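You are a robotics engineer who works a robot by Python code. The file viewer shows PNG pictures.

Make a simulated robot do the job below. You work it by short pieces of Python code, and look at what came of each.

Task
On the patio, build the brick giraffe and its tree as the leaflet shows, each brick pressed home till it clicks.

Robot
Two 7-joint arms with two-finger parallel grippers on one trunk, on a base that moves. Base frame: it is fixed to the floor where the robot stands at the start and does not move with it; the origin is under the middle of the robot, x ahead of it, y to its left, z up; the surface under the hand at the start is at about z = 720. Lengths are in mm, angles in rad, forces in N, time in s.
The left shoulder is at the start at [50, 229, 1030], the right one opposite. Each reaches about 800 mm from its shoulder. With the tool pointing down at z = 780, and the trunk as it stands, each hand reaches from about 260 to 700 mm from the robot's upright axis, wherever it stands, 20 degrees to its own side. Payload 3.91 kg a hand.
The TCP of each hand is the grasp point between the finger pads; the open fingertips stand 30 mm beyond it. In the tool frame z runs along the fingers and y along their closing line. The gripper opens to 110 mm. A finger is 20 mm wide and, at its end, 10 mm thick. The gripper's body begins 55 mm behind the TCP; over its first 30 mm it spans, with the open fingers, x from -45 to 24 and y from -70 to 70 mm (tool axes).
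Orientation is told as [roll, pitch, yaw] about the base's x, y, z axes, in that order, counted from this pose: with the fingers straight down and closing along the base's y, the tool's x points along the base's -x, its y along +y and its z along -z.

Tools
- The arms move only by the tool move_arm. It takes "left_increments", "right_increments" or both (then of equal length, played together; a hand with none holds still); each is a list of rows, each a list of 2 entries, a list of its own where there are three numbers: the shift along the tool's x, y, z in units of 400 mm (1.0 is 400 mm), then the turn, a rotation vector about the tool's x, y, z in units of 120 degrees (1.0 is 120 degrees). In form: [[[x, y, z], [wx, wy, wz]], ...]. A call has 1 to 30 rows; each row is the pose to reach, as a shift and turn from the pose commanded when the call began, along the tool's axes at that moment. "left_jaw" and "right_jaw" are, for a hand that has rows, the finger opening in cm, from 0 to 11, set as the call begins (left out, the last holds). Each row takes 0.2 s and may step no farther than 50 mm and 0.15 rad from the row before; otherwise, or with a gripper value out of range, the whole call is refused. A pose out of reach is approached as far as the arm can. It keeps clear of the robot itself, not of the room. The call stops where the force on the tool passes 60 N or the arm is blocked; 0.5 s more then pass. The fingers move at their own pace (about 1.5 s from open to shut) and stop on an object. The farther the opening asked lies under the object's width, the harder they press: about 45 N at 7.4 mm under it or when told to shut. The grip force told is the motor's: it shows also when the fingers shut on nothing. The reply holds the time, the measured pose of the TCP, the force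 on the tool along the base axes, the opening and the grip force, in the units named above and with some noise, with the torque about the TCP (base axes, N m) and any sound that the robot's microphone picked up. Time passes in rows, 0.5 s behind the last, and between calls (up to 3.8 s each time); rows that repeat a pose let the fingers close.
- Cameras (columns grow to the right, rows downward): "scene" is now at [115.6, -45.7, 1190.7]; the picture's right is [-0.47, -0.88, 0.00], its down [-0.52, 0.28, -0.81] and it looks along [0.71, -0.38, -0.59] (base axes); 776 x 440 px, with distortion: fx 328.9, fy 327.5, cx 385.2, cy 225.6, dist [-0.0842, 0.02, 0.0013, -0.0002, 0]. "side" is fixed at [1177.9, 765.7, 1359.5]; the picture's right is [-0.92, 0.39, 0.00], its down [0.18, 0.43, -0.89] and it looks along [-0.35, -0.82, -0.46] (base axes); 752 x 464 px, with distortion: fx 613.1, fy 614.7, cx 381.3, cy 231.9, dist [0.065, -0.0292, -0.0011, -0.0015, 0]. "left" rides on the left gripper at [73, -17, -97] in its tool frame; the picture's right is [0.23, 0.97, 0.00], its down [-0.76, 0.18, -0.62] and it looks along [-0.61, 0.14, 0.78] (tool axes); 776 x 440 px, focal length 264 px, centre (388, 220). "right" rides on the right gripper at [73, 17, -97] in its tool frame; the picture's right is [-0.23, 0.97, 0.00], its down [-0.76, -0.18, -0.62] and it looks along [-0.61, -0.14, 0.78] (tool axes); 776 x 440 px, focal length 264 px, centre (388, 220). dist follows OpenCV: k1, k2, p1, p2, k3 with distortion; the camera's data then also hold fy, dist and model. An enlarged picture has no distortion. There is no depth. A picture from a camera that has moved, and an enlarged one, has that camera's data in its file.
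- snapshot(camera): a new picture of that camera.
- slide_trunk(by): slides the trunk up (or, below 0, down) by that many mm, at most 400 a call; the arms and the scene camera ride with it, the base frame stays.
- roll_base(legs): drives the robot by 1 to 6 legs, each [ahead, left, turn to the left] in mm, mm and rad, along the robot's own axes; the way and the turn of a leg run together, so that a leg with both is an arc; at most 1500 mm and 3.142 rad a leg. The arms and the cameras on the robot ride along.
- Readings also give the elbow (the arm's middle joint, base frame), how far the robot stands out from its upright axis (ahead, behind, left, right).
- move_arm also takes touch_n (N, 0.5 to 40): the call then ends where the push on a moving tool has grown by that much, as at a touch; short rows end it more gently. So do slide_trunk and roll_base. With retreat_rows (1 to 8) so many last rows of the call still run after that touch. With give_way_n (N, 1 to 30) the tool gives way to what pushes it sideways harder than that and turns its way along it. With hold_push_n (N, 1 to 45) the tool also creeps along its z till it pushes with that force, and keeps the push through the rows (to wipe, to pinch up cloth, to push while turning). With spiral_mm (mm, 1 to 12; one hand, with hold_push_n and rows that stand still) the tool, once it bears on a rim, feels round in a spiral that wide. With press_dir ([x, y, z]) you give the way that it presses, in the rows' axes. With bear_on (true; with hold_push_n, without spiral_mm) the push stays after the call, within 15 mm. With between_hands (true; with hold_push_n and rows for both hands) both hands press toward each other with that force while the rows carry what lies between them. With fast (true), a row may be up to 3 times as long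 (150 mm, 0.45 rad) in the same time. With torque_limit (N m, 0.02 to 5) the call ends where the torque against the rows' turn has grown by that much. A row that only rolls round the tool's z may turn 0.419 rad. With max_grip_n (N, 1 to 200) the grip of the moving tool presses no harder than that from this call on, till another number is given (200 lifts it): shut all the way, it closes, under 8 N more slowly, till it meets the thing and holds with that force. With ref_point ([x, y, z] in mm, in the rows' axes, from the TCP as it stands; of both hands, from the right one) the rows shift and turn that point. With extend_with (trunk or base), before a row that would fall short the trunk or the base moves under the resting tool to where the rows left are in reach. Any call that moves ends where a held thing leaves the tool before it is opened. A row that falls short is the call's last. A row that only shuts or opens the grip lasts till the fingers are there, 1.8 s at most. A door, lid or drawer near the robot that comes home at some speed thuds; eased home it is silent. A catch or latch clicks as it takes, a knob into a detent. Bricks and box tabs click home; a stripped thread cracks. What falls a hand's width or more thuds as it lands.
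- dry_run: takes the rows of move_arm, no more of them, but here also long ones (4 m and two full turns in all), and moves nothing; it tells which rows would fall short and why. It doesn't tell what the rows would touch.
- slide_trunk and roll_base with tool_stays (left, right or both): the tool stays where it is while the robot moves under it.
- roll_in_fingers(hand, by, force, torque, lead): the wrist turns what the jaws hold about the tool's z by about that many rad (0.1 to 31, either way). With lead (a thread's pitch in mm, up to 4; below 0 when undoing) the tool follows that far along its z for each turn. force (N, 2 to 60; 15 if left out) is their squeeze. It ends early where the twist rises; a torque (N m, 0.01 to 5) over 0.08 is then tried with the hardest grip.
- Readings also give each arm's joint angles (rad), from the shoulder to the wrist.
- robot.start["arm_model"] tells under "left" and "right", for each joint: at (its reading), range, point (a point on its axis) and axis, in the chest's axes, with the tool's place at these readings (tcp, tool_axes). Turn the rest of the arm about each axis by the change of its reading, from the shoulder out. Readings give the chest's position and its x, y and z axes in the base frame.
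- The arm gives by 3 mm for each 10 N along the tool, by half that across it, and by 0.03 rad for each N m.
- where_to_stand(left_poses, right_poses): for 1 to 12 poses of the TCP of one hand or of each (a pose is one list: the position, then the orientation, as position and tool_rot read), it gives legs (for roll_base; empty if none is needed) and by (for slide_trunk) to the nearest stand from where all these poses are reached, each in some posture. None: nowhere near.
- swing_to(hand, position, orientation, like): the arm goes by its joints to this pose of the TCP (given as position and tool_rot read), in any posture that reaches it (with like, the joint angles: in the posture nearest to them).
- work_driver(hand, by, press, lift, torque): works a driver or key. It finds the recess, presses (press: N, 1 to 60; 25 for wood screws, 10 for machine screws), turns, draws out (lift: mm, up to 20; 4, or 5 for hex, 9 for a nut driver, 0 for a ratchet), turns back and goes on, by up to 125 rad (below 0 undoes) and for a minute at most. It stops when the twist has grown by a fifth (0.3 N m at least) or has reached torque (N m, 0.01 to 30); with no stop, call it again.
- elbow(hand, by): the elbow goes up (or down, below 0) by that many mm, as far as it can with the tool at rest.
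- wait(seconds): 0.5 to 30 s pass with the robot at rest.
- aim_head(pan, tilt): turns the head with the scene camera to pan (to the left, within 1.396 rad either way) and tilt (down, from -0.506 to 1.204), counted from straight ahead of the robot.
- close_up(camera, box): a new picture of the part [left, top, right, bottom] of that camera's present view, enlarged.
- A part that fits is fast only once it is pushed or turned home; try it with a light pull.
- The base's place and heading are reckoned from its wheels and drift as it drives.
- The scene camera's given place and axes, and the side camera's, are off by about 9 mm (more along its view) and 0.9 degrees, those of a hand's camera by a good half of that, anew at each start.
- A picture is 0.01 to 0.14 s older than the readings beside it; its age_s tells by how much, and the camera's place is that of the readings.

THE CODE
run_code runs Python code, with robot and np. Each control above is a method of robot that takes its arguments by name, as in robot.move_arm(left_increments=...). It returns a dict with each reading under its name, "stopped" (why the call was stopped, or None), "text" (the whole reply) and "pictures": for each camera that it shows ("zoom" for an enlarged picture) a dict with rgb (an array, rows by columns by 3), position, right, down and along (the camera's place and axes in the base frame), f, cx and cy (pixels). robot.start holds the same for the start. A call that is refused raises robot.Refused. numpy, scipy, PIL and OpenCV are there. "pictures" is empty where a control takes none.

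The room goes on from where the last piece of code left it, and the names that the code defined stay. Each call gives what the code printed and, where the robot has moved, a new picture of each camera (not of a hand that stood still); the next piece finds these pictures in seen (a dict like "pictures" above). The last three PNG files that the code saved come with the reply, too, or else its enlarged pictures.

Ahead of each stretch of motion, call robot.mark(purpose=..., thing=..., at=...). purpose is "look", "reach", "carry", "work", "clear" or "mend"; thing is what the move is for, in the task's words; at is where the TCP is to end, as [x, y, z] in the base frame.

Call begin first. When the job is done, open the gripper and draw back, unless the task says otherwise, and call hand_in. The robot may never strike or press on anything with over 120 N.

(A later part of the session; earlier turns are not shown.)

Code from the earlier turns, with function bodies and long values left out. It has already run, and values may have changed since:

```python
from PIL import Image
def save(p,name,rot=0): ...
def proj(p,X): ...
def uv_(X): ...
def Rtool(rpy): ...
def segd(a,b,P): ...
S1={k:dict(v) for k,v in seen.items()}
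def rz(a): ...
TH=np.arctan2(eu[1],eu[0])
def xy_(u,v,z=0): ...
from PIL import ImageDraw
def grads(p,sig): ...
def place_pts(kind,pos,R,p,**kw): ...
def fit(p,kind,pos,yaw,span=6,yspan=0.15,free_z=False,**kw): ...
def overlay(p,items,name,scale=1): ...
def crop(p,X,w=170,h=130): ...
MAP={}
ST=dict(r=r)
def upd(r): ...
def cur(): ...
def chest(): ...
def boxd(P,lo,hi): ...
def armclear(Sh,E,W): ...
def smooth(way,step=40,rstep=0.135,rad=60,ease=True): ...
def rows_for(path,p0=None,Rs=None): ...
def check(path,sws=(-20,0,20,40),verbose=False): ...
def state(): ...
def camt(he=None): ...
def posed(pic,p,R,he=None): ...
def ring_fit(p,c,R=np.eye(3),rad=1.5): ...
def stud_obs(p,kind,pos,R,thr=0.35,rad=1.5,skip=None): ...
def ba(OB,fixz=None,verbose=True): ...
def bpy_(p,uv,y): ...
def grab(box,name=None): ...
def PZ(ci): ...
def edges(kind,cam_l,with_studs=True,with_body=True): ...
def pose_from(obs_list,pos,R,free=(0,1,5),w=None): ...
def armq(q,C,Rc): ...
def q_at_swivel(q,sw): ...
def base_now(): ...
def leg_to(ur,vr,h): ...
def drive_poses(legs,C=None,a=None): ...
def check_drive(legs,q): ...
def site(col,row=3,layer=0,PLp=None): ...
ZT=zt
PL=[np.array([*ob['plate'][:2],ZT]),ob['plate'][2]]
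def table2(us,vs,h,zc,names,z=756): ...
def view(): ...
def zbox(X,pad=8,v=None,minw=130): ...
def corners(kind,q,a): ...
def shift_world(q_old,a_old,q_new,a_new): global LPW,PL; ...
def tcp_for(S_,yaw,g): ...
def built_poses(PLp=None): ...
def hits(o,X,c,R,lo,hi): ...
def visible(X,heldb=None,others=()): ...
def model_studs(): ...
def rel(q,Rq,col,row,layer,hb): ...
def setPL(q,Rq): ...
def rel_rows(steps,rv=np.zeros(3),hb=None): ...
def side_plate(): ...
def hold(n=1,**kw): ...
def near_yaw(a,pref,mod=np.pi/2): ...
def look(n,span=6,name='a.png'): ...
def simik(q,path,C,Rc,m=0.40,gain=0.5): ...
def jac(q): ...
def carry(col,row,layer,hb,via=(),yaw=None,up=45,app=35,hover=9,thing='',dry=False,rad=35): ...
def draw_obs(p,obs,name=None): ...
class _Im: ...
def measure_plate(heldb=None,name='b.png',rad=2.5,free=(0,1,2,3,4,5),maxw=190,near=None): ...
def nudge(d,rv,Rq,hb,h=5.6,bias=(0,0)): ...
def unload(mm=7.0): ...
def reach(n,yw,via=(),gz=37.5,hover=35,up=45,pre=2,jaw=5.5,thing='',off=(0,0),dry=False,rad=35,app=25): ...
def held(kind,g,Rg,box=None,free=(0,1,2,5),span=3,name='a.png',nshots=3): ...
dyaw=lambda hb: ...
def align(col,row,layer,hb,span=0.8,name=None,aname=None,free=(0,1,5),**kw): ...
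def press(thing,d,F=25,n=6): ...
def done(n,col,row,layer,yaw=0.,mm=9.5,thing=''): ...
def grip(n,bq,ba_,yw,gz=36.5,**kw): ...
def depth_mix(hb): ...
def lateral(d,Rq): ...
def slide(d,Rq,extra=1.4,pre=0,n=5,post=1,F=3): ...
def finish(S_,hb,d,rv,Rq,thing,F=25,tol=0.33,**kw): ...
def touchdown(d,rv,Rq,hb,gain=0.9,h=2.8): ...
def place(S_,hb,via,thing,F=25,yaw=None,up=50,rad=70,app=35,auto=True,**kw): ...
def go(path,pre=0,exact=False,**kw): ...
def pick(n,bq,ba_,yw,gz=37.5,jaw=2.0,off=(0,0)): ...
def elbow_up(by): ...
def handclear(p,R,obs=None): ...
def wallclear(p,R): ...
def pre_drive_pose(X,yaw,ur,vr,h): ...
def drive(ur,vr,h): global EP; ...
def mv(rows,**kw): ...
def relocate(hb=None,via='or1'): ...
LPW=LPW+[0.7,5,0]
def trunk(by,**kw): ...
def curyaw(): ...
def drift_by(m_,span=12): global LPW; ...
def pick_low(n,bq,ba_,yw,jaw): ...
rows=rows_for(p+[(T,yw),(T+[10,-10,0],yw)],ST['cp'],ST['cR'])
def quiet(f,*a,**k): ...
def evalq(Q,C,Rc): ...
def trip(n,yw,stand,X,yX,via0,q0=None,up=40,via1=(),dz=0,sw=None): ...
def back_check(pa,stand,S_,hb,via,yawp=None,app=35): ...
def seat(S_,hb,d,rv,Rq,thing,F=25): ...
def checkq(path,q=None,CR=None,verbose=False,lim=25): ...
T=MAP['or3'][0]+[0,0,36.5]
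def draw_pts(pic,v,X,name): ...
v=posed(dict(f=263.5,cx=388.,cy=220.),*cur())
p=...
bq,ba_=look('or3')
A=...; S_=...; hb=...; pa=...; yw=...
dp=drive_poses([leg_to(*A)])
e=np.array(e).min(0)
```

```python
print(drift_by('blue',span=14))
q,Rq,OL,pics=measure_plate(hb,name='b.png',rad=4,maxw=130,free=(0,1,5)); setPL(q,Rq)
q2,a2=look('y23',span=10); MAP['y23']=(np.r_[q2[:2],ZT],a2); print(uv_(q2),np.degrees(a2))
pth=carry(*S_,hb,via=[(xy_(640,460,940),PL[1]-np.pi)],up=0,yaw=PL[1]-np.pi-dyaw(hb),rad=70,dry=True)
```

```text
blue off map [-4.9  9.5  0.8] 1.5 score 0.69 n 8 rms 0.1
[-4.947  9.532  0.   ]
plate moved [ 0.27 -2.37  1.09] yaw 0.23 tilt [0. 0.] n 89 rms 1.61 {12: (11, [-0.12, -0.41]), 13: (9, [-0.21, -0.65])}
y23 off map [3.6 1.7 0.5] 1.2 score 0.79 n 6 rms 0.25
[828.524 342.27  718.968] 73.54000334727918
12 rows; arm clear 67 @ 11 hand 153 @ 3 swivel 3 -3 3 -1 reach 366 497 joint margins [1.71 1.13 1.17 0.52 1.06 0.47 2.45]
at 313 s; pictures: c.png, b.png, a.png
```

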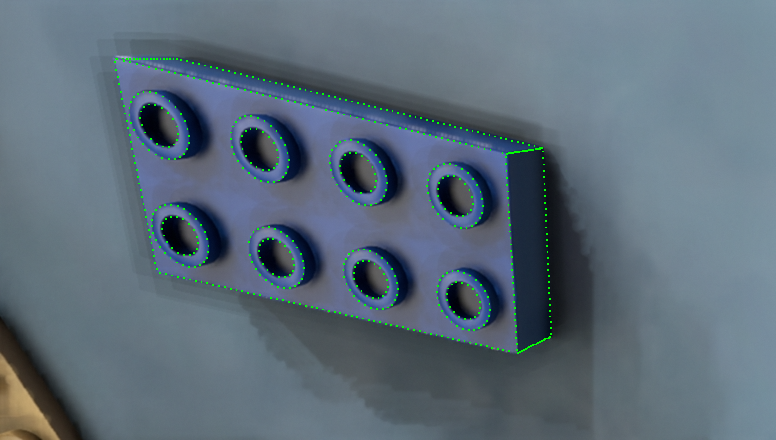

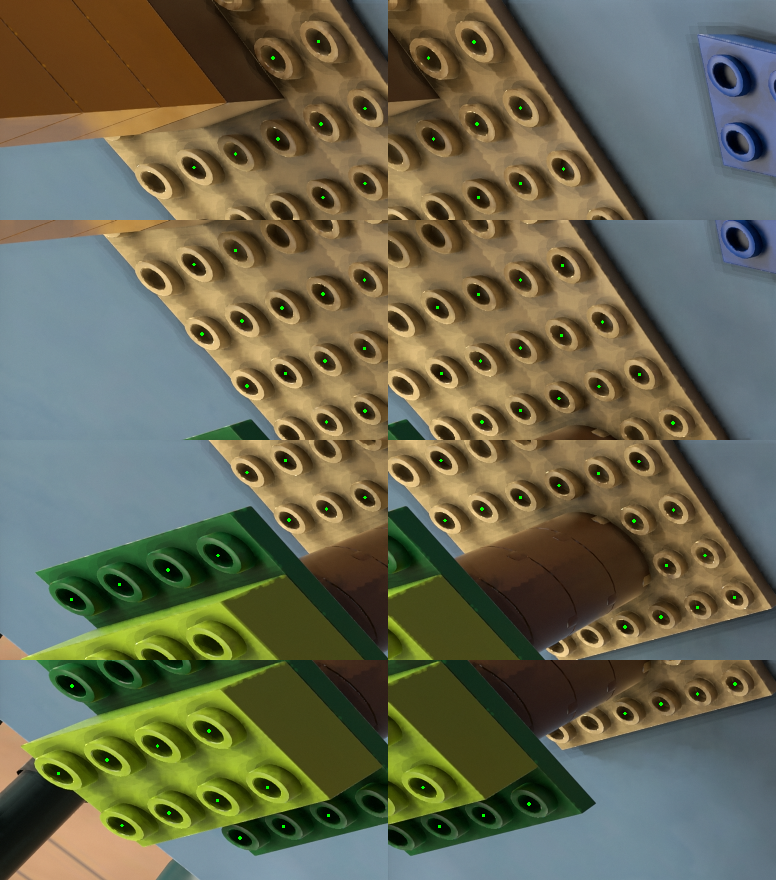

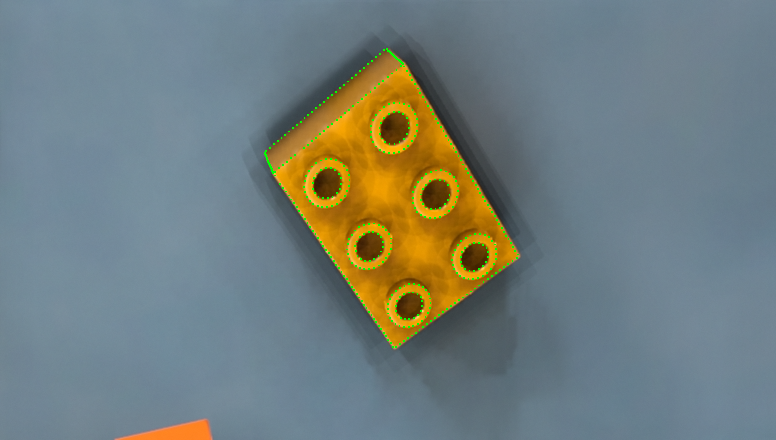

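```python
ck,hb,d,rv,Rq=place(S_,hb,[(xy_(640,460,940),PL[1]-np.pi)],"orange 2x2 brick, third of the giraffe's neck",up=0,auto=False,rad=70)
```

```text
12 rows; arm clear 67 @ 11 hand 153 @ 3 swivel 3 -3 3 -1 reach 366 497 joint margins [1.71 1.13 1.17 0.52 1.06 0.47 2.45]
t 316.1 stopped None | p [716.2  19.3 891.5] uv [523. 490.] rot [-0.003, 0.006, -2.308] F [0.0, 0.2, -0.4] T [0.03, -0.02, 0.02] w 30.4 grip 45.1
  q [1.164, 1.178, -1.365, 1.974, -1.778, 1.466, 0.284] swivel -2 elbow [ 585.  199. 1112.] clear 66 179 chest [ 236.4  180.8 1164.9] base [238.9, 183.1, 0.329]
   ["right joints allow a turn about the tool's z of: [2.618, -3.316]", 'stops so far: 1']
held [ 0.79  0.28 39.34] rpy [ 0.    0.   90.06] n 4 rms 0.37
held [ 0.77  0.25 39.42] rpy [ 0.    0.   89.97] n 4 rms 0.35
plate moved [ 0.66 -2.38  1.06] yaw -0.1 tilt [0.09 0.01] n 52 rms 0.44 {8: (6, [0.02, 0.07]), 10: (2, [-0.02, 0.06]), 12: (3, [0.05, -0.14]), 13: (6, [-0.05, -0.16])}
to site (plate axes) [ -1.01  -0.51 -11.  ] turn left (deg, plate axes) [-0.08  0.36 -0.1 ]
at 316 s; pictures: scene, right, side, a.png, b.png
```

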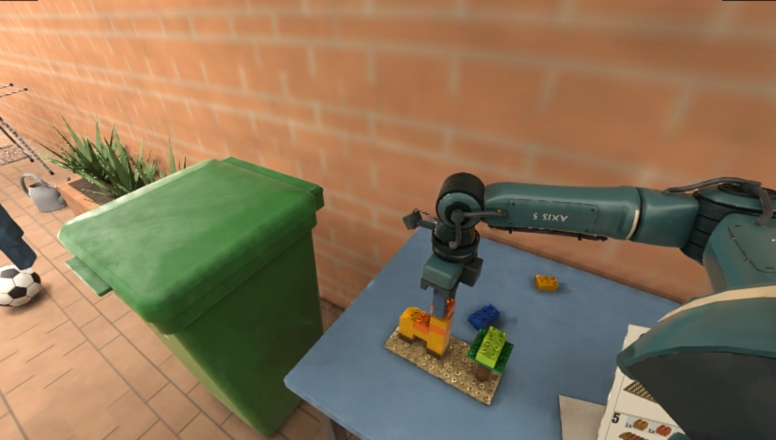

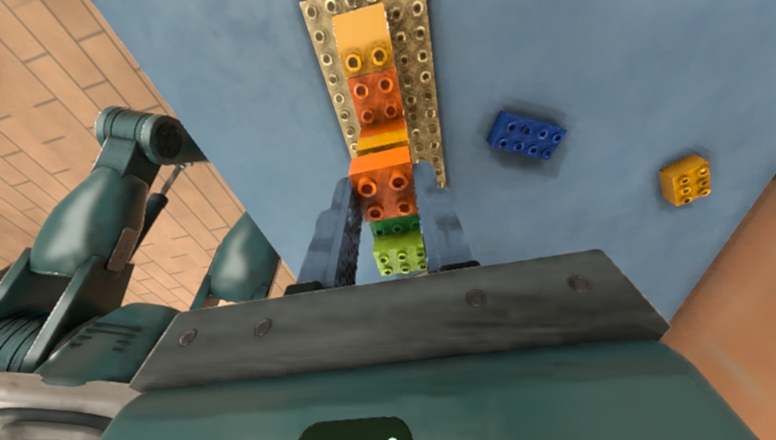

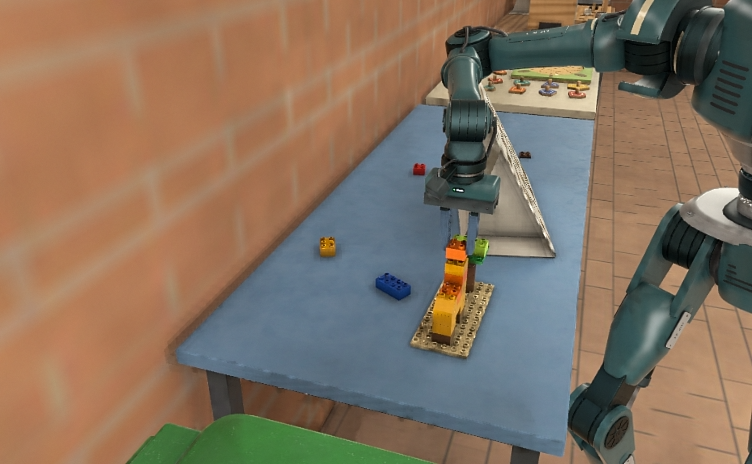

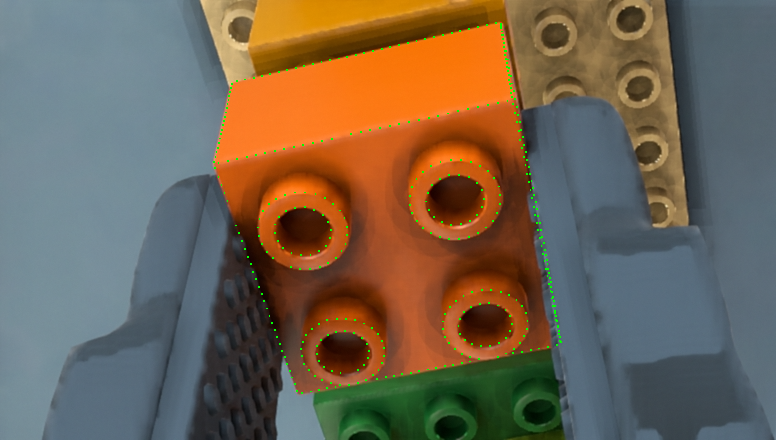

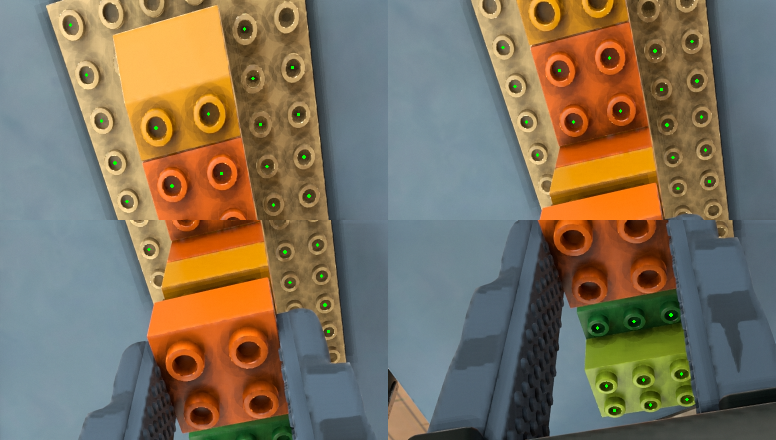

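```python
ck,hb,d,rv,Rq=seat(S_,hb,d,rv,Rq,"orange 2x2 brick, third of the giraffe's neck")
```

```text
t 317.3 stopped None | p [714.8  17.9 885.1] uv [523. 488.] rot [-0.003, 0.006, -2.308] F [-0.3, -0.7, 0.6] T [0.02, 0.0, -0.03] w 30.4 grip 45.0
  q [1.15, 1.182, -1.37, 1.972, -1.789, 1.45, 0.283] swivel -1 elbow [ 585.  195. 1112.] clear 67 176 chest [ 236.4  180.7 1164.9] base [238.9, 183.1, 0.329]
   ["right joints allow a turn about the tool's z of: [2.618, -3.316]", 'stops so far: 1']
held [ 0.77  0.27 39.42] rpy [ 0.    0.   89.99] n 4 rms 0.34
plate moved [-0.19 -0.    1.05] yaw -0.1 tilt [-0.01  0.04] n 47 rms 0.5 {8: (6, [0.03, 0.02]), 10: (2, [-0.04, 0.06]), 12: (2, [-0.01, -0.32]), 13: (2, [-0.15, -0.36])}
to site (plate axes) [ 0.9  -0.25 -4.61] turn left (deg, plate axes) [-0.18  0.39 -0.22]
t 318.8 stopped None | p [716.9  19.6 883.7] uv [523. 491.] rot [-0.004, 0.004, -2.31] F [-1.4, -0.5, 2.5] T [-0.01, 0.06, 0.01] w 30.4 grip 45.2
  q [1.148, 1.173, -1.37, 1.96, -1.791, 1.452, 0.281] swivel -2 elbow [ 585.  197. 1111.] clear 65 179 chest [ 236.1  180.8 1165. ] base [238.9, 183.1, 0.329]
   ["right joints allow a turn about the tool's z of: [2.618, -3.316]", 'stops so far: 1']
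held [ 0.76  0.27 39.42] rpy [ 0.    0.   89.85] n 4 rms 0.35
plate moved [1.18 1.27 0.98] yaw 0.2 tilt [ 0.1 -0. ] n 47 rms 0.44 {8: (6, [0.03, 0.02]), 10: (2, [-0.03, 0.07]), 12: (3, [-0.02, -0.23]), 13: (2, [-0.12, -0.21])}
to site (plate axes) [-0.05 -0.06 -3.26] turn left (deg, plate axes) [-0.13  0.23  0.23]
t 320.4 stopped None | p [716.2  19.2 880.6] uv [523. 490.] rot [0.002, 0.005, -2.309] F [-3.6, -1.5, 23.9] T [-0.2, 0.21, -0.02] w 30.4 grip 45.0
  q [1.14, 1.168, -1.372, 1.953, -1.801, 1.443, 0.279] swivel -2 elbow [ 582.  199. 1108.] clear 62 178 chest [ 234.1  182.8 1164. ] base [238.9, 183.1, 0.329]
   ["right joints allow a turn about the tool's z of: [2.793, -3.316]", 'heard: click', 'stops so far: 1']
held [ 0.77  0.25 39.42] rpy [ 0.    0.   89.83] n 4 rms 0.35
plate moved [-0.4  -0.67  1.24] yaw 0.12 tilt [ 0.02 -0.02] n 46 rms 0.4 {8: (6, [0.02, 0.05]), 10: (2, [-0.02, 0.03]), 12: (3, [0.0, -0.13]), 13: (2, [-0.07, -0.26])}
to site (plate axes) [-0.13 -0.05  0.09] turn left (deg, plate axes) [0.14 0.27 0.32]
CLICK
at 320 s; pictures: scene, right, side, a.png, c.png
```

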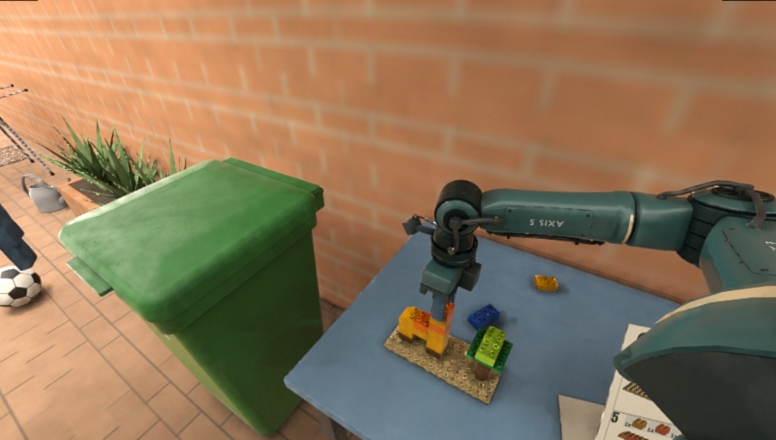

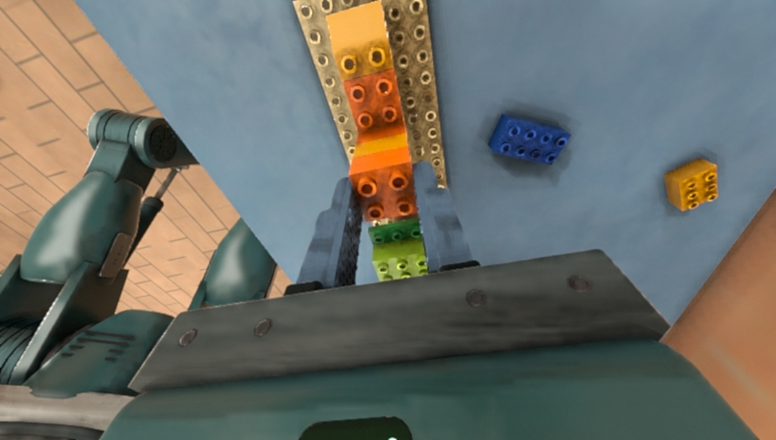

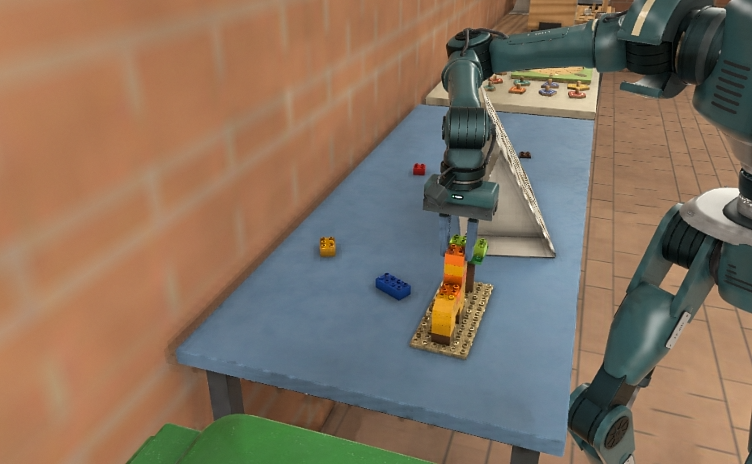

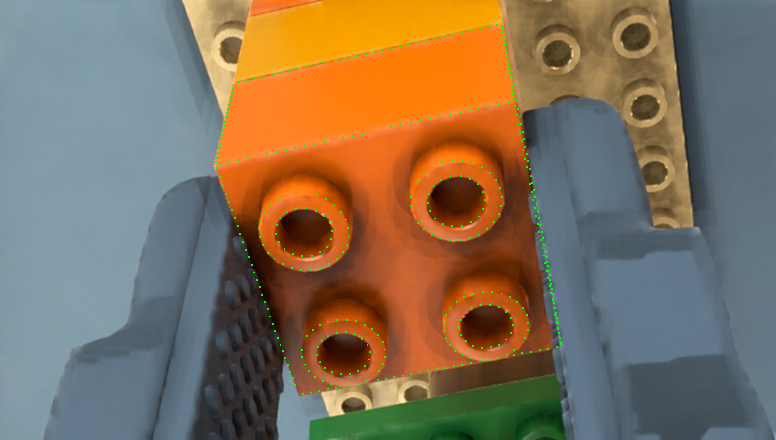

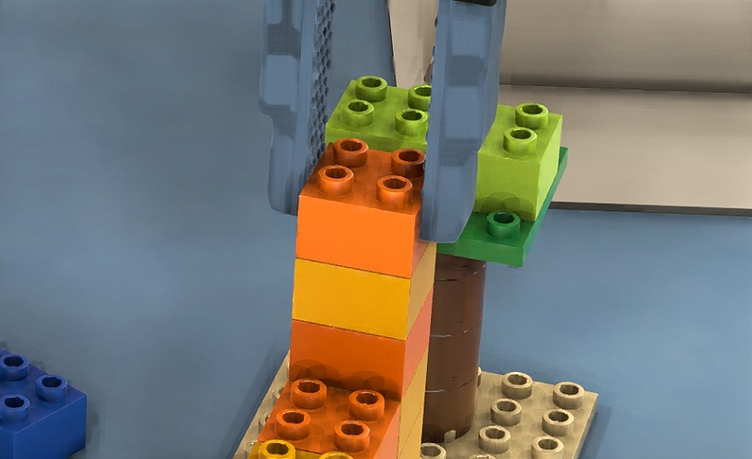

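```python
yw=near_yaw(MAP['y23'][1],curyaw(),np.pi); print(np.degrees(yw),np.degrees(MAP['y23'][1]))
p=reach('y23',yw,via=[(xy_(640,450,935),curyaw())],up=45,rad=60,off=(8,0),dry=True)
T=MAP['y23'][0]+rz(MAP['y23'][1])@np.array([8,0,36.5]); checkq(p+[(T,yw)],verbose=True); print(wallclear(T,Rtool([0,0,yw])))
rows=rows_for(p+[(T,yw),(T+rz(TH)@np.array([5,0,-3]),yw)],ST['cp'],ST['cR'])
print(robot.dry_run(right_increments=rows)['text'])
```

```text
-106.45999665272082 73.54000334727918
13 rows; arm clear 22 @ 12 hand 150 @ 4 swivel -2 -3 12 12 reach 370 603 joint margins [1.74 1.22 1.21 0.43 1.1  0.47 1.47]
Traceback (most recent call last):
  File "code140", line 2, in <module>
    p=reach('y23',yw,via=[(xy_(640,450,935),curyaw())],up=45,rad=60,off=(8,0),dry=True)
  File "code50", line 6, in reach
    path=smooth(way,rad=rad); checkq(path+[(T,yw)])
                              ~~~~~~^^^^^^^^^^^^^^^
  File "code131", line 4, in checkq
    assert min(e[0],e[1])>=lim,('too close to the leaflet',e)
           ^^^^^^^^^^^^^^^^^^^
AssertionError: ('too close to the leaflet', (22, 150, 603, 28, np.float64(0.43)))
at 320 s; pictures: none, as the robot has not moved
```

```python
q0=np.array(ST['r']['right_joint angles']); p0=cur()[0]; y0=curyaw()
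T=MAP['y23'][0]+rz(MAP['y23'][1])@np.array([8,0,36.5])
path=smooth([(p0,y0),(p0+[0,0,45],y0),(xy_(640,450,935),y0),(T+[0,0,60],yw),(T+[0,0,35],yw)],rad=60)
C,Rc=chest()
for sw in (0,6,12,18):
    qs=q_at_swivel(q0,sw); print(sw,armq(qs,C,Rc)[1][2].round(0),qs.round(2)); Q=checkq(path+[(T,yw)],q=qs,lim=-99)
rows=rows_for(path+[(T,yw),(T+rz(TH)@np.array([5,0,-3]),yw)],ST['cp'],ST['cR'])
print(robot.dry_run(right_increments=rows)['text'])
```

```text
0 1115.0 [ 1.18  1.17 -1.42  1.95 -1.79  1.43  0.28]
13 rows; arm clear 23 @ 12 hand 150 @ 4 swivel -1 -2 14 14 reach 370 603 joint margins [1.7  1.21 1.15 0.42 1.11 0.48 1.46]
6 1139.0 [ 1.4   1.17 -1.69  1.95 -1.74  1.34  0.3 ]
13 rows; arm clear 32 @ 12 hand 150 @ 4 swivel 5 4 25 25 reach 370 603 joint margins [1.47 1.21 0.88 0.42 1.16 0.55 1.45]
12 1163.0 [ 1.61  1.15 -1.94  1.95 -1.68  1.25  0.31]
13 rows; arm clear 39 @ 12 hand 150 @ 4 swivel 11 8 35 35 reach 370 603 joint margins [1.25 1.22 0.62 0.42 1.22 0.62 1.43]
18 1187.0 [ 1.79  1.11 -2.16  1.95 -1.63  1.17  0.32]
13 rows; arm clear 44 @ 12 hand 150 @ 4 swivel 16 13 43 43 reach 370 603 joint margins [1.05 1.24 0.4  0.42 1.27 0.67 1.41]
every row is in reach
at 320 s; pictures: scene, side
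```

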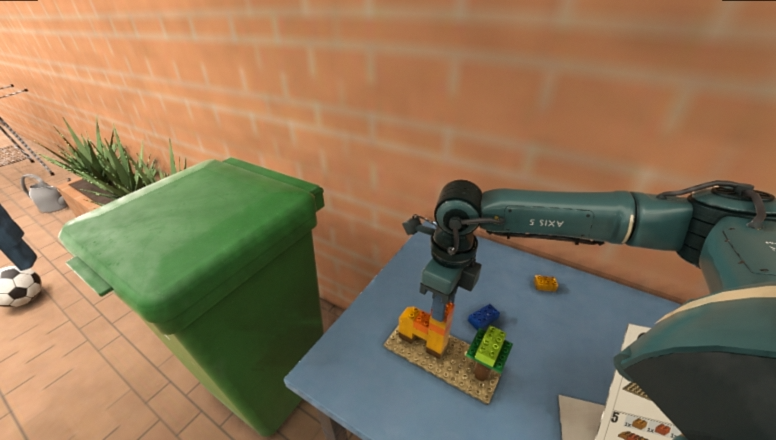

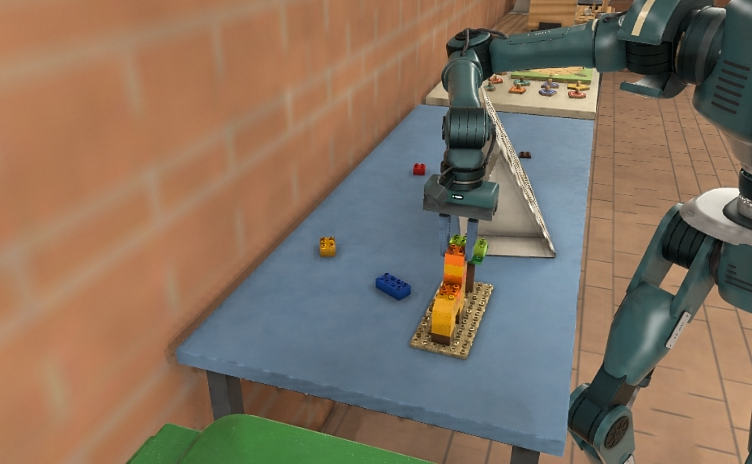

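```python
done('or3',*S_,mm=9,thing="orange neck brick")
p0=cur()[0]; y0=curyaw()
path=smooth([(p0,y0),(p0+[0,0,45],y0),(xy_(640,450,935),y0),(T+[0,0,65],yw),(T+[0,0,40],yw)],rad=60)
checkq(path,verbose=True,lim=28)
robot.mark(purpose="reach",thing="yellow 2x3 brick, the giraffe's head",at=T.tolist())
go(path,pre=2,right_jaw=5.5); state(); elbow_up(45)
bq,ba_=look('y23')
T=bq+rz(ba_)@np.array([8,0,36.5]); yw=near_yaw(ba_,yw,np.pi); checkq([(T+[0,0,18],yw),(T,yw)],verbose=True);
```

```text
unloaded: F [-1.2, -0.6, 5.4] z 880.7
12 rows; arm clear 43 @ 11 hand 150 @ 4 swivel -2 -3 10 10 reach 369 589 joint margins [1.74 1.21 1.21 0.53 1.1  0.47 1.58]
 arm [70, 79, 83, 85, 85, 83, 80, 75, 68, 59, 49, 43] 
 hand [181, 175, 163, 153, 150, 154, 168, 191, 213, 226, 231, 228] 
 sw [-2, -3, -2, -1, 0, 2, 4, 6, 8, 9, 10, 10]
t 325.2 stopped None | p [ 850.3 -287.8  789.8] uv [827. 349.] rot [0.001, 0.009, -1.855] F [0.2, -0.3, -0.8] T [-0.01, -0.02, 0.0] w 55.2 grip 0.1
  q [0.99, 1.086, -1.278, 0.644, -1.534, 1.222, -1.447] swivel 8 elbow [ 580.  214. 1080.] clear 37 229 chest [ 235.8  182.8 1163.6] base [238.9, 183.1, 0.329]
   ["right joints allow a turn about the tool's z of: [4.363, -1.571]", 'stops so far: 1']
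t 326.9 stopped None | p [ 850.7 -287.9  790.3] uv [827. 350.] rot [0.001, 0.008, -1.856] F [0.9, 1.0, 0.8] T [0.03, -0.01, 0.01] w 55.2 grip 0.1
  q [1.393, 1.044, -2.258, 0.641, -0.876, 1.028, -1.529] swivel 45 elbow [ 587.  239. 1123.] clear 82 230 chest [ 236.7  182.5 1166.2] base [238.9, 183.1, 0.329]
   ['stops so far: 1']
y23 off map [ 0.9 -1.8  0.8] -0.0 score 0.77 n 6 rms 0.17
2 rows; arm clear 50 @ 1 hand 227 @ 0 swivel 46 46 48 48 reach 597 603 joint margins [1.66 1.36 0.37 0.42 2.   0.98 1.4 ]
 arm [68, 50] 
 hand [227, 227] 
 sw [46, 48]
at 327 s; pictures: scene, right, side, a.png
```

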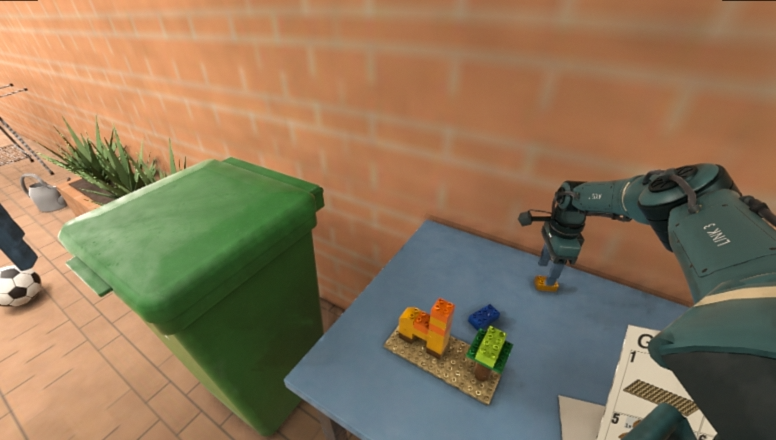

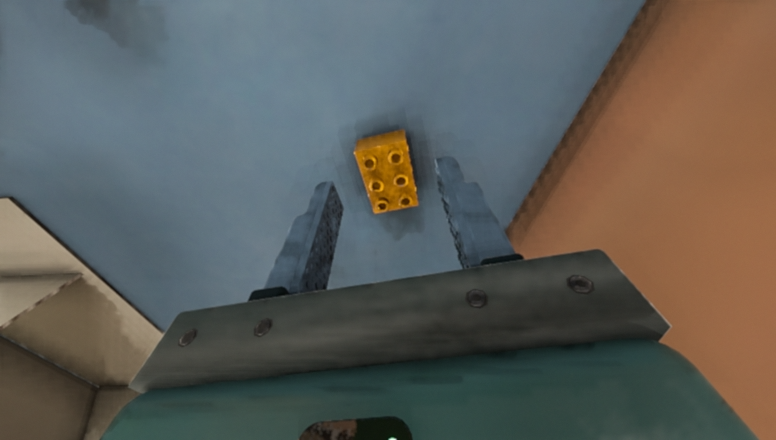

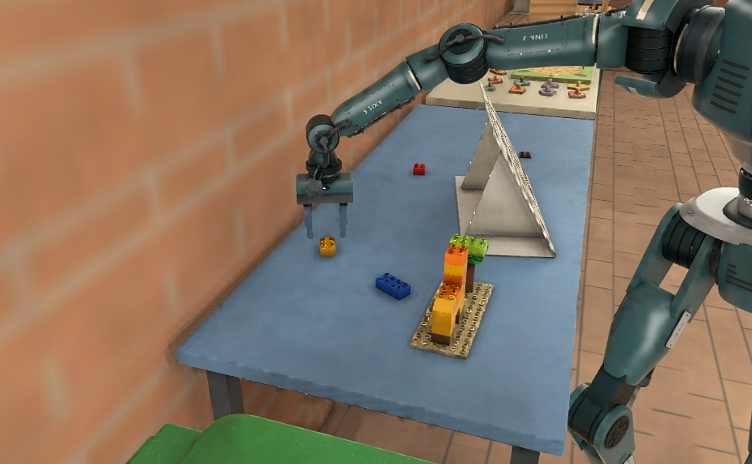

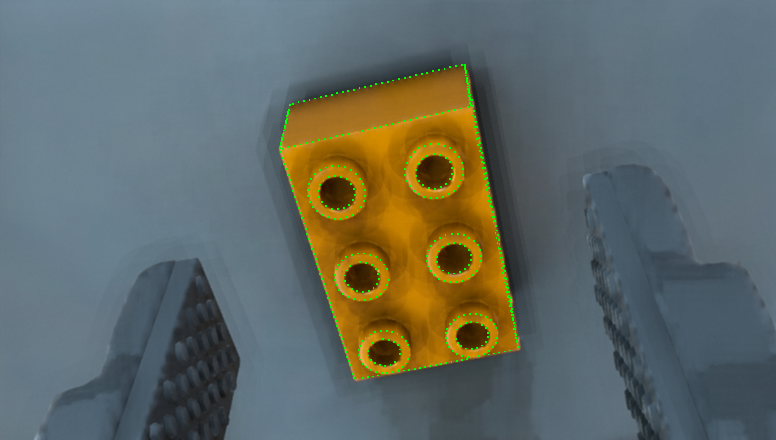

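```python
hb=grip('y23',bq,ba_,yw,off=(8,0)); S_=(6.5,3,7)
print(np.degrees(dyaw(hb)),uv_(site(*S_)),uv_(tcp_for(site(*S_),PL[1]-np.pi,hb[1])),uv_(site(6,3,7)))
if 28<ST['r']['right_gripper_width']<33 and abs(hb[1][0]+8)<3:
    ck,hb,d,rv,Rq=place(S_,hb,[(xy_(650,450,955),PL[1]-np.pi)],"yellow 2x3 brick, the giraffe's head",up=50,auto=False,rad=70)
```

```text
t 329.5 stopped None | p [ 850.4 -285.2  757.5] uv [825. 351.] rot [0.005, -0.001, -1.857] F [-0.4, -0.3, 0.0] T [0.02, 0.0, -0.01] w 30.4 grip 44.7
  q [1.223, 0.972, -2.122, 0.497, -0.871, 1.025, -1.574] swivel 47 elbow [ 580.  254. 1095.] clear 56 226 chest [ 236.8  182.4 1166.6] base [238.9, 183.1, 0.329]
   ["right joints allow a turn about the tool's z of: [4.538, -1.396]", 'stops so far: 1']
by kinematics [-8.   -0.   37.41]
held [-10.38   0.15  38.91] rpy [  0.     0.   179.71] n 6 rms 0.32
-0.29078439077401963 [523.08  482.749 859.237] [523.033 493.132 898.145] [523.157 490.748 859.237]
15 rows; arm clear 70 @ 0 hand 154 @ 7 swivel 43 11 43 17 reach 366 595 joint margins [1.   1.24 0.35 0.52 1.27 0.63 1.48]
t 332.8 stopped None | p [717.6  18.5 905. ] uv [524. 490.] rot [-0.004, 0.002, -2.299] F [-0.9, -0.5, -0.6] T [-0.02, 0.01, 0.01] w 30.4 grip 44.8
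  q [1.789, 1.147, -2.07, 1.977, -1.606, 1.255, 0.302] swivel 14 elbow [ 589.  209. 1189.] clear 132 183 chest [ 235.2  181.3 1167. ] base [238.9, 183.1, 0.329]
   ["right joints allow a turn about the tool's z of: [2.618, -3.316]", 'stops so far: 1']
held [-10.45   0.26  39.12] rpy [   0.      0.   -179.97] n 6 rms 0.26
held [-10.39   0.25  39.01] rpy [   0.      0.   -179.97] n 6 rms 0.37
plate moved [ 0.86 -0.4  -0.33] yaw 0.04 tilt [ 0.09 -0.01] n 48 rms 0.41 {8: (6, [0.02, 0.03]), 10: (2, [-0.04, 0.02]), 13: (3, [-0.16, -0.26])}
to site (plate axes) [ 3.02  0.21 -7.06] turn left (deg, plate axes) [-0.14  0.1  -0.42]
at 333 s; pictures: scene, right, side, a.png, b.png
```

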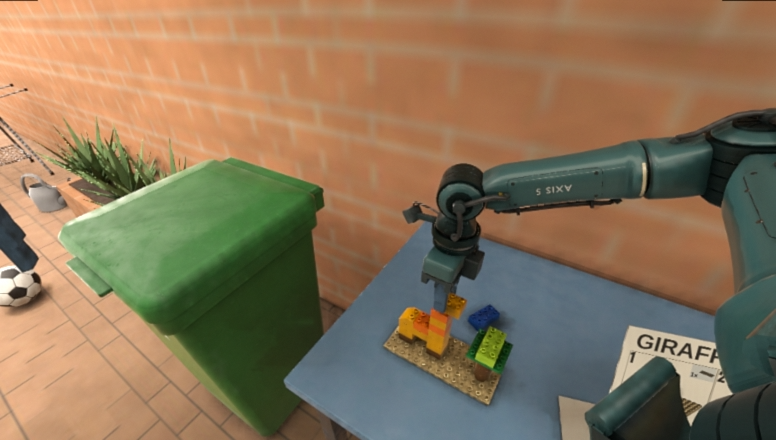

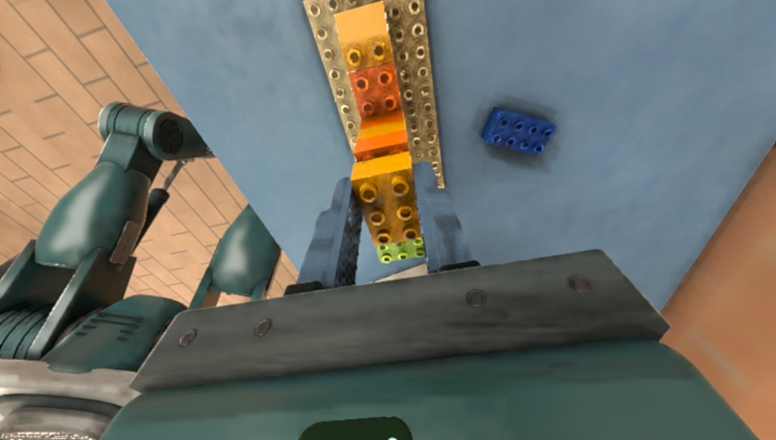

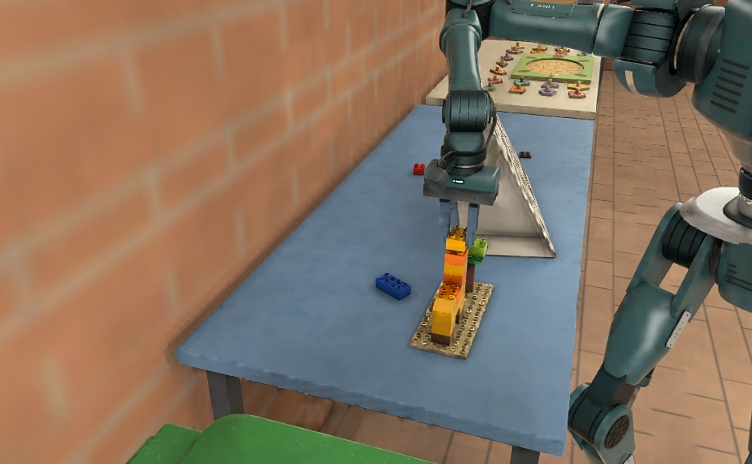

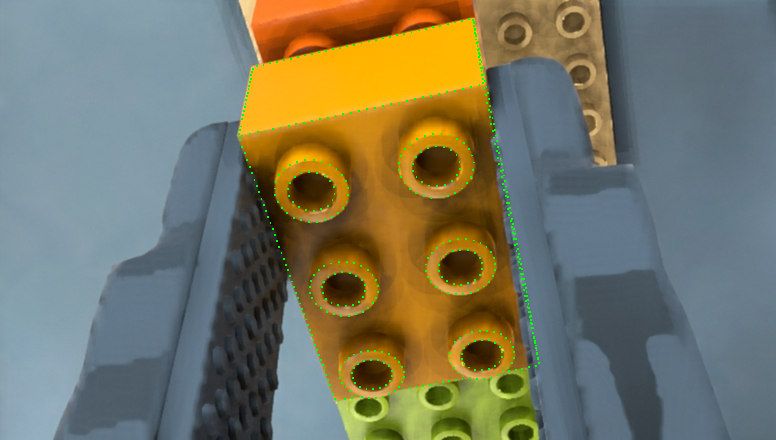

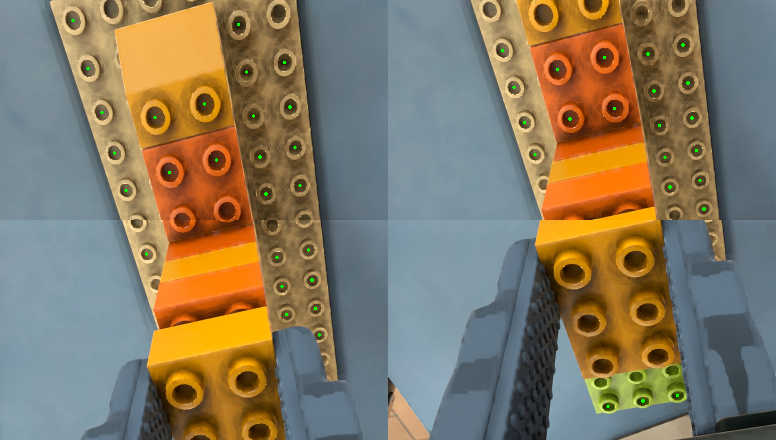

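```python
ck,hb,d,rv,Rq=seat(S_,hb,d,rv,Rq,"yellow 2x3 brick, the giraffe's head")
```

```text
t 333.8 stopped None | p [720.1  23.4 904.6] uv [523. 496.] rot [-0.004, 0.002, -2.299] F [0.5, 0.5, -0.1] T [0.02, 0.0, -0.01] w 30.4 grip 45.0
  q [1.778, 1.129, -2.068, 1.963, -1.604, 1.25, 0.305] swivel 15 elbow [ 588.  218. 1189.] clear 134 188 chest [ 235.2  181.4 1166.9] base [238.9, 183.1, 0.329]
   ["right joints allow a turn about the tool's z of: [2.618, -3.316]", 'stops so far: 1']
held [-10.39   0.21  39.01] rpy [  0.     0.   179.98] n 6 rms 0.31
plate moved [-0.12  1.27  1.54] yaw 0.04 tilt [ 0.1  -0.04] n 50 rms 0.44 {8: (6, [0.04, 0.04]), 10: (3, [-0.02, 0.02]), 13: (4, [-0.12, -0.23])}
to site (plate axes) [-1.51 -0.33 -4.78] turn left (deg, plate axes) [-0.13  0.07 -0.33]
t 335.4 stopped None | p [719.1  20.6 901.6] uv [524. 493.] rot [-0.002, 0.004, -2.299] F [0.5, 0.0, 1.9] T [0.01, -0.06, 0.0] w 30.4 grip 45.3
  q [1.775, 1.14, -2.068, 1.97, -1.613, 1.246, 0.307] swivel 14 elbow [ 588.  215. 1186.] clear 131 184 chest [ 235.   181.4 1167. ] base [238.9, 183.1, 0.329]
   ["right joints allow a turn about the tool's z of: [2.618, -3.316]", 'stops so far: 1']
held [-10.42   0.23  39.01] rpy [   0.      0.   -179.99] n 6 rms 0.34
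plate moved [ 0.21 -1.37  0.11] yaw 0.17 tilt [ 0.04 -0.04] n 51 rms 0.42 {8: (6, [0.03, 0.06]), 10: (3, [-0.05, 0.03]), 13: (6, [-0.09, -0.18])}
to site (plate axes) [ 0.31 -0.02 -3.19] turn left (deg, plate axes) [-0.07  0.19 -0.19]
t 336.8 stopped None | p [719.1  21.  898.4] uv [524. 493.] rot [0.001, 0.002, -2.302] F [-3.1, -2.9, 24.3] T [-0.18, 0.15, 0.0] w 30.4 grip 44.8
  q [1.761, 1.133, -2.066, 1.962, -1.621, 1.239, 0.307] swivel 14 elbow [ 590.  216. 1184.] clear 129 184 chest [ 234.   182.9 1166.9] base [238.9, 183.1, 0.329]
   ["right joints allow a turn about the tool's z of: [2.618, -3.316]", 'heard: click', 'stops so far: 1']
held [-10.39   0.23  39.01] rpy [  0.     0.   179.96] n 6 rms 0.36
plate moved [-0.33  0.04  0.4 ] yaw -0.19 tilt [0.06 0.06] n 48 rms 0.45 {8: (6, [0.03, 0.05]), 10: (3, [-0.02, 0.0]), 13: (4, [-0.11, -0.31])}
to site (plate axes) [0.12 0.01 0.26] turn left (deg, plate axes) [ 0.11  0.17 -0.16]
CLICK
at 337 s; pictures: scene, right, side, a.png, c.png
```

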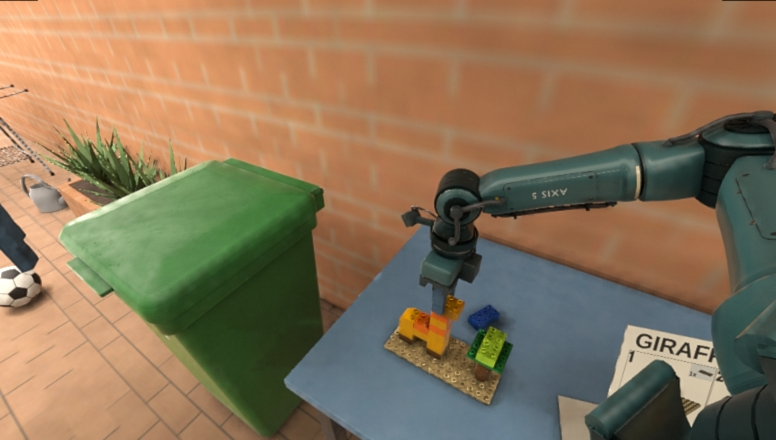

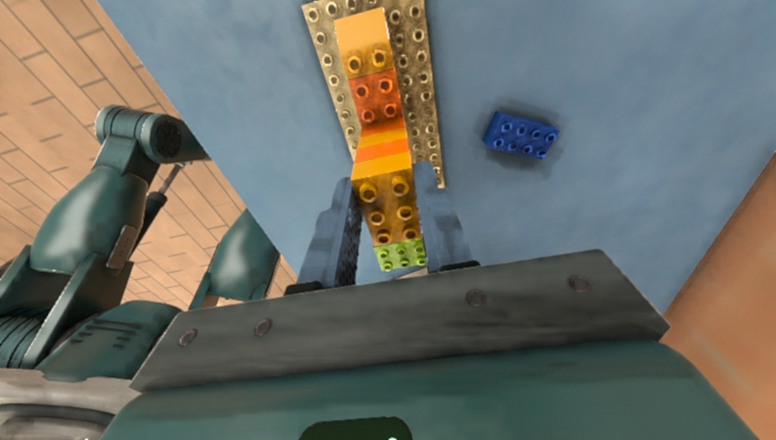

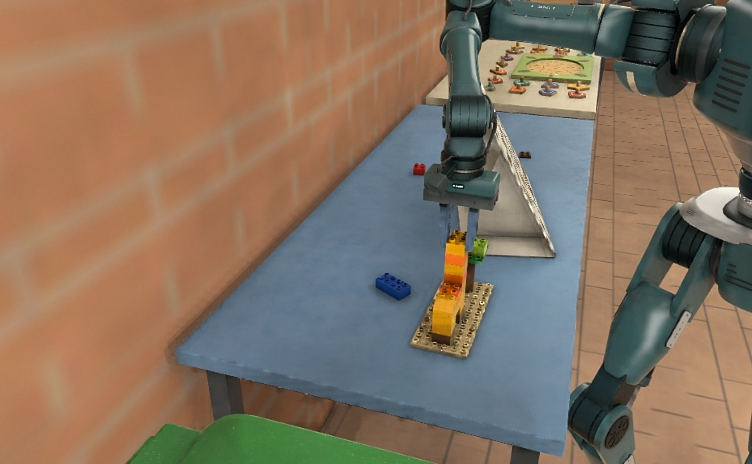

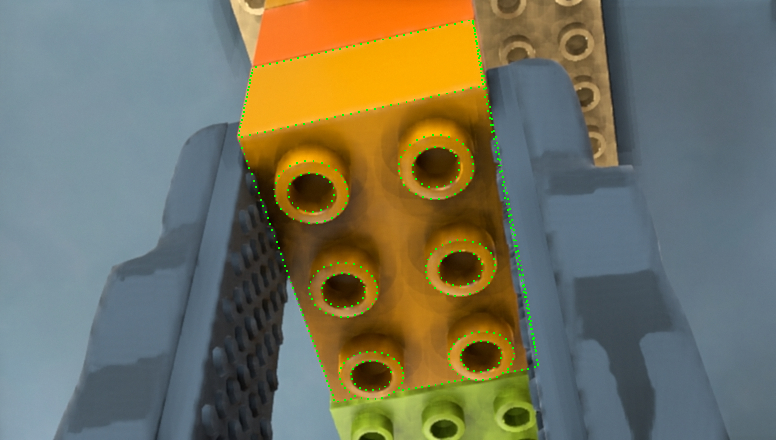

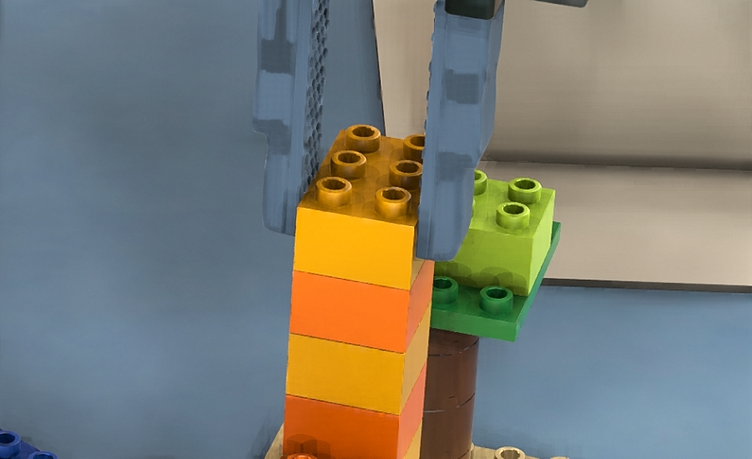

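```python
print(uv_(MAP['brpl'][0]),np.degrees(MAP['brpl'][1]))
yw=near_yaw(MAP['brpl'][1],np.radians(-121),np.pi/2)
for stand in [(15,20,28),(15,-20,30),(20,-60,35),(10,50,18)]:
    for Xv in ((530,-350),(510,-365)):
        r=trip('brpl',yw,stand,xy_(*Xv,1064),np.radians(-150),[],up=60,via1=[(xy_(508,-372,900),yw)]); print(stand,Xv,len(r[0]),r[1:])
```

```text
[ 500.79  -365.435  718.437] -31.23834300577719
(15, 20, 28) (530, -350) 11 ((90, 85, 420, 170, np.float64(0.07)), -18, (103, 35, 171, 59), (163, 76, 451, 331, np.float64(0.13)), 35, array([ 687.,  257., 1064.]))
(15, 20, 28) (510, -365) 11 ((88, 71, 410, 178, np.float64(0.06)), -18, (111, 35, 181, 59), (163, 76, 451, 349, np.float64(0.14)), 35, array([ 678.,  233., 1064.]))
(15, -20, 30) (530, -350) 10 ((89, 76, 400, 192, np.float64(0.06)), -18, (101, 35, 192, 60), (163, 76, 432, 331, np.float64(0.13)), 34, array([ 665.,  269., 1064.]))
(15, -20, 30) (510, -365) 11 ((88, 61, 388, 202, np.float64(0.06)), -17, (110, 35, 203, 60), (163, 76, 432, 349, np.float64(0.14)), 34, array([ 655.,  246., 1064.]))
(20, -60, 35) (530, -350) 10 ((86, 54, 373, 221, np.float64(0.05)), -18, (109, 35, 222, 60), (163, 76, 407, 331, np.float64(0.13)), 33, array([ 639.,  250., 1064.]))
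(20, -60, 35) (510, -365) 11 ((86, 37, 371, 233, np.float64(0.05)), -16, (127, 35, 234, 60), (163, 76, 407, 349, np.float64(0.17)), 34, array([ 627.,  228., 1064.]))
(10, 50, 18) (530, -350) 10 ((121, 135, 456, 146, np.float64(0.19)), -9, (121, 35, 141, 60), (163, 76, 483, 331, np.float64(0.23)), 35, array([ 707.,  348., 1064.]))
(10, 50, 18) (510, -365) 10 ((109, 120, 445, 151, np.float64(0.14)), -13, (111, 35, 147, 60), (163, 76, 483, 349, np.float64(0.19)), 35, array([ 703.,  324., 1064.]))
at 337 s; pictures: none, as the robot has not moved
```

```python
for stand in [(15,20,28),(10,50,18),(15,50,22)]:
    for dz in (40,70):
        r=trip('brpl',yw,stand,xy_(530,-350,1064),np.radians(-150),[],up=55,via1=[(xy_(508,-372,900),yw)],dz=dz); print(stand,dz,len(r[0]),r[1:])
```

```text
(15, 20, 28) 40 10 ((88, 84, 413, 170, np.float64(0.19)), -13, (138, 35, 171, 59), (163, 76, 472, 331, np.float64(0.25)), 46, array([ 687.,  257., 1024.]))
(15, 20, 28) 70 10 ((87, 71, 411, 170, np.float64(0.27)), -10, (164, 35, 171, 59), (163, 76, 490, 331, np.float64(0.21)), 52, array([687., 257., 994.]))
(10, 50, 18) 40 9 ((114, 121, 450, 146, np.float64(0.3)), -5, (154, 35, 141, 60), (163, 76, 503, 331, np.float64(0.34)), 41, array([ 707.,  348., 1024.]))
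(10, 50, 18) 70 9 ((111, 114, 448, 146, np.float64(0.39)), -2, (181, 35, 141, 60), (163, 76, 519, 331, np.float64(0.34)), 46, array([707., 348., 994.]))
(15, 50, 22) 40 10 ((97, 102, 437, 148, np.float64(0.23)), -10, (140, 35, 147, 59), (163, 76, 493, 331, np.float64(0.28)), 44, array([ 706.,  300., 1024.]))
(15, 50, 22) 70 10 ((94, 93, 435, 148, np.float64(0.32)), -7, (167, 35, 147, 59), (163, 76, 509, 331, np.float64(0.29)), 49, array([706., 300., 994.]))
at 337 s; pictures: none, as the robot has not moved
```

```python
stand=(10,50,18)
done('y23',*S_,mm=9,thing="the giraffe's head")
r=trip('brpl',yw,stand,xy_(530,-350,1066),np.radians(-150),[],up=55,via1=[(xy_(508,-372,900),yw)],dz=60); print(r[1:])
robot.mark(purpose="reach",thing="brown 2x2 plate",at=(MAP['brpl'][0]+[0,0,32]).tolist())
checkq(r[0]); go(r[0],pre=2,right_jaw=5.5); state(); trunk(60)
dp=drive_poses([leg_to(*stand)]); e=[evalq([np.array(ST['r']['right_joint angles'])],c,rz(a)) for c,a in dp]; e=np.array(e).min(0); print(e)
if min(e[0],e[1],e[3])>27: drive(*stand)
```

```text
unloaded: F [-0.5, -1.2, 6.6] z 898.5
((111, 117, 449, 145, np.float64(0.35)), -4, (172, 38, 140, 60), (163, 76, 513, 331, np.float64(0.34)), 44, array([ 708.,  349., 1006.]))
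9 rows; arm clear 111 @ 7 hand 117 @ 4 swivel 13 -4 13 -4 reach 367 449 joint margins [0.93 1.   0.52 0.53 1.28 0.35 2.13]
t 341.1 stopped None | p [ 761.  -208.1 1003. ] uv [707. 350.] rot [-0.002, 0.002, -1.874] F [0.1, -0.3, 0.2] T [0.0, 0.0, 0.0] w 55.1 grip 0.1
  q [1.922, 1.569, -1.84, 1.634, -1.562, 1.655, -0.873] swivel -3 elbow [ 558.   88. 1170.] clear 112 156 chest [ 235.4  183.  1166.2] base [238.9, 183.1, 0.329]
   ["right joints allow a turn about the tool's z of: [3.84, -2.094]", 'stops so far: 1']
t 342.4 stopped None | p [ 760.2 -208.9 1063.1] uv [707. 349.] rot [-0.003, 0.0, -1.874] F [-0.5, 0.3, 0.0] T [-0.01, -0.02, 0.01] w 55.1 grip 0.1
  q [1.916, 1.567, -1.836, 1.632, -1.562, 1.653, -0.873] swivel -2 elbow [ 558.   89. 1232.] clear 174 159 chest [ 236.2  182.6 1227.7] base [239.0, 183.1, 0.329]
   ['stops so far: 1']
[172.    36.   447.   140.     0.35]
drive: arm 172 hand 36 thigh gap 71 end [   9.997   49.986 1227.7  ] 17.999999999999986 tcp [ 528.666 -348.177 1063.655] shoulder [ 128.315 -152.355 1227.7  ]
t 344.8 stopped None | p [ 163.1 -617.4 1063.7] uv [ 532. -353.] rot [-0.002, 0.001, -2.609] F [0.4, 0.1, 0.1] T [0.01, 0.02, 0.02] w 55.1 grip 0.1
  q [1.918, 1.567, -1.834, 1.632, -1.562, 1.653, -0.873] swivel -3 elbow [ 249. -448. 1230.] clear 293 193 chest [  36.7   24.4 1227.7] base [34.7, 20.7, -0.405]
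   ['stops so far: 1']
base [  11.   43. 1228.] 18.4
at 345 s; pictures: scene, right, left, side
```

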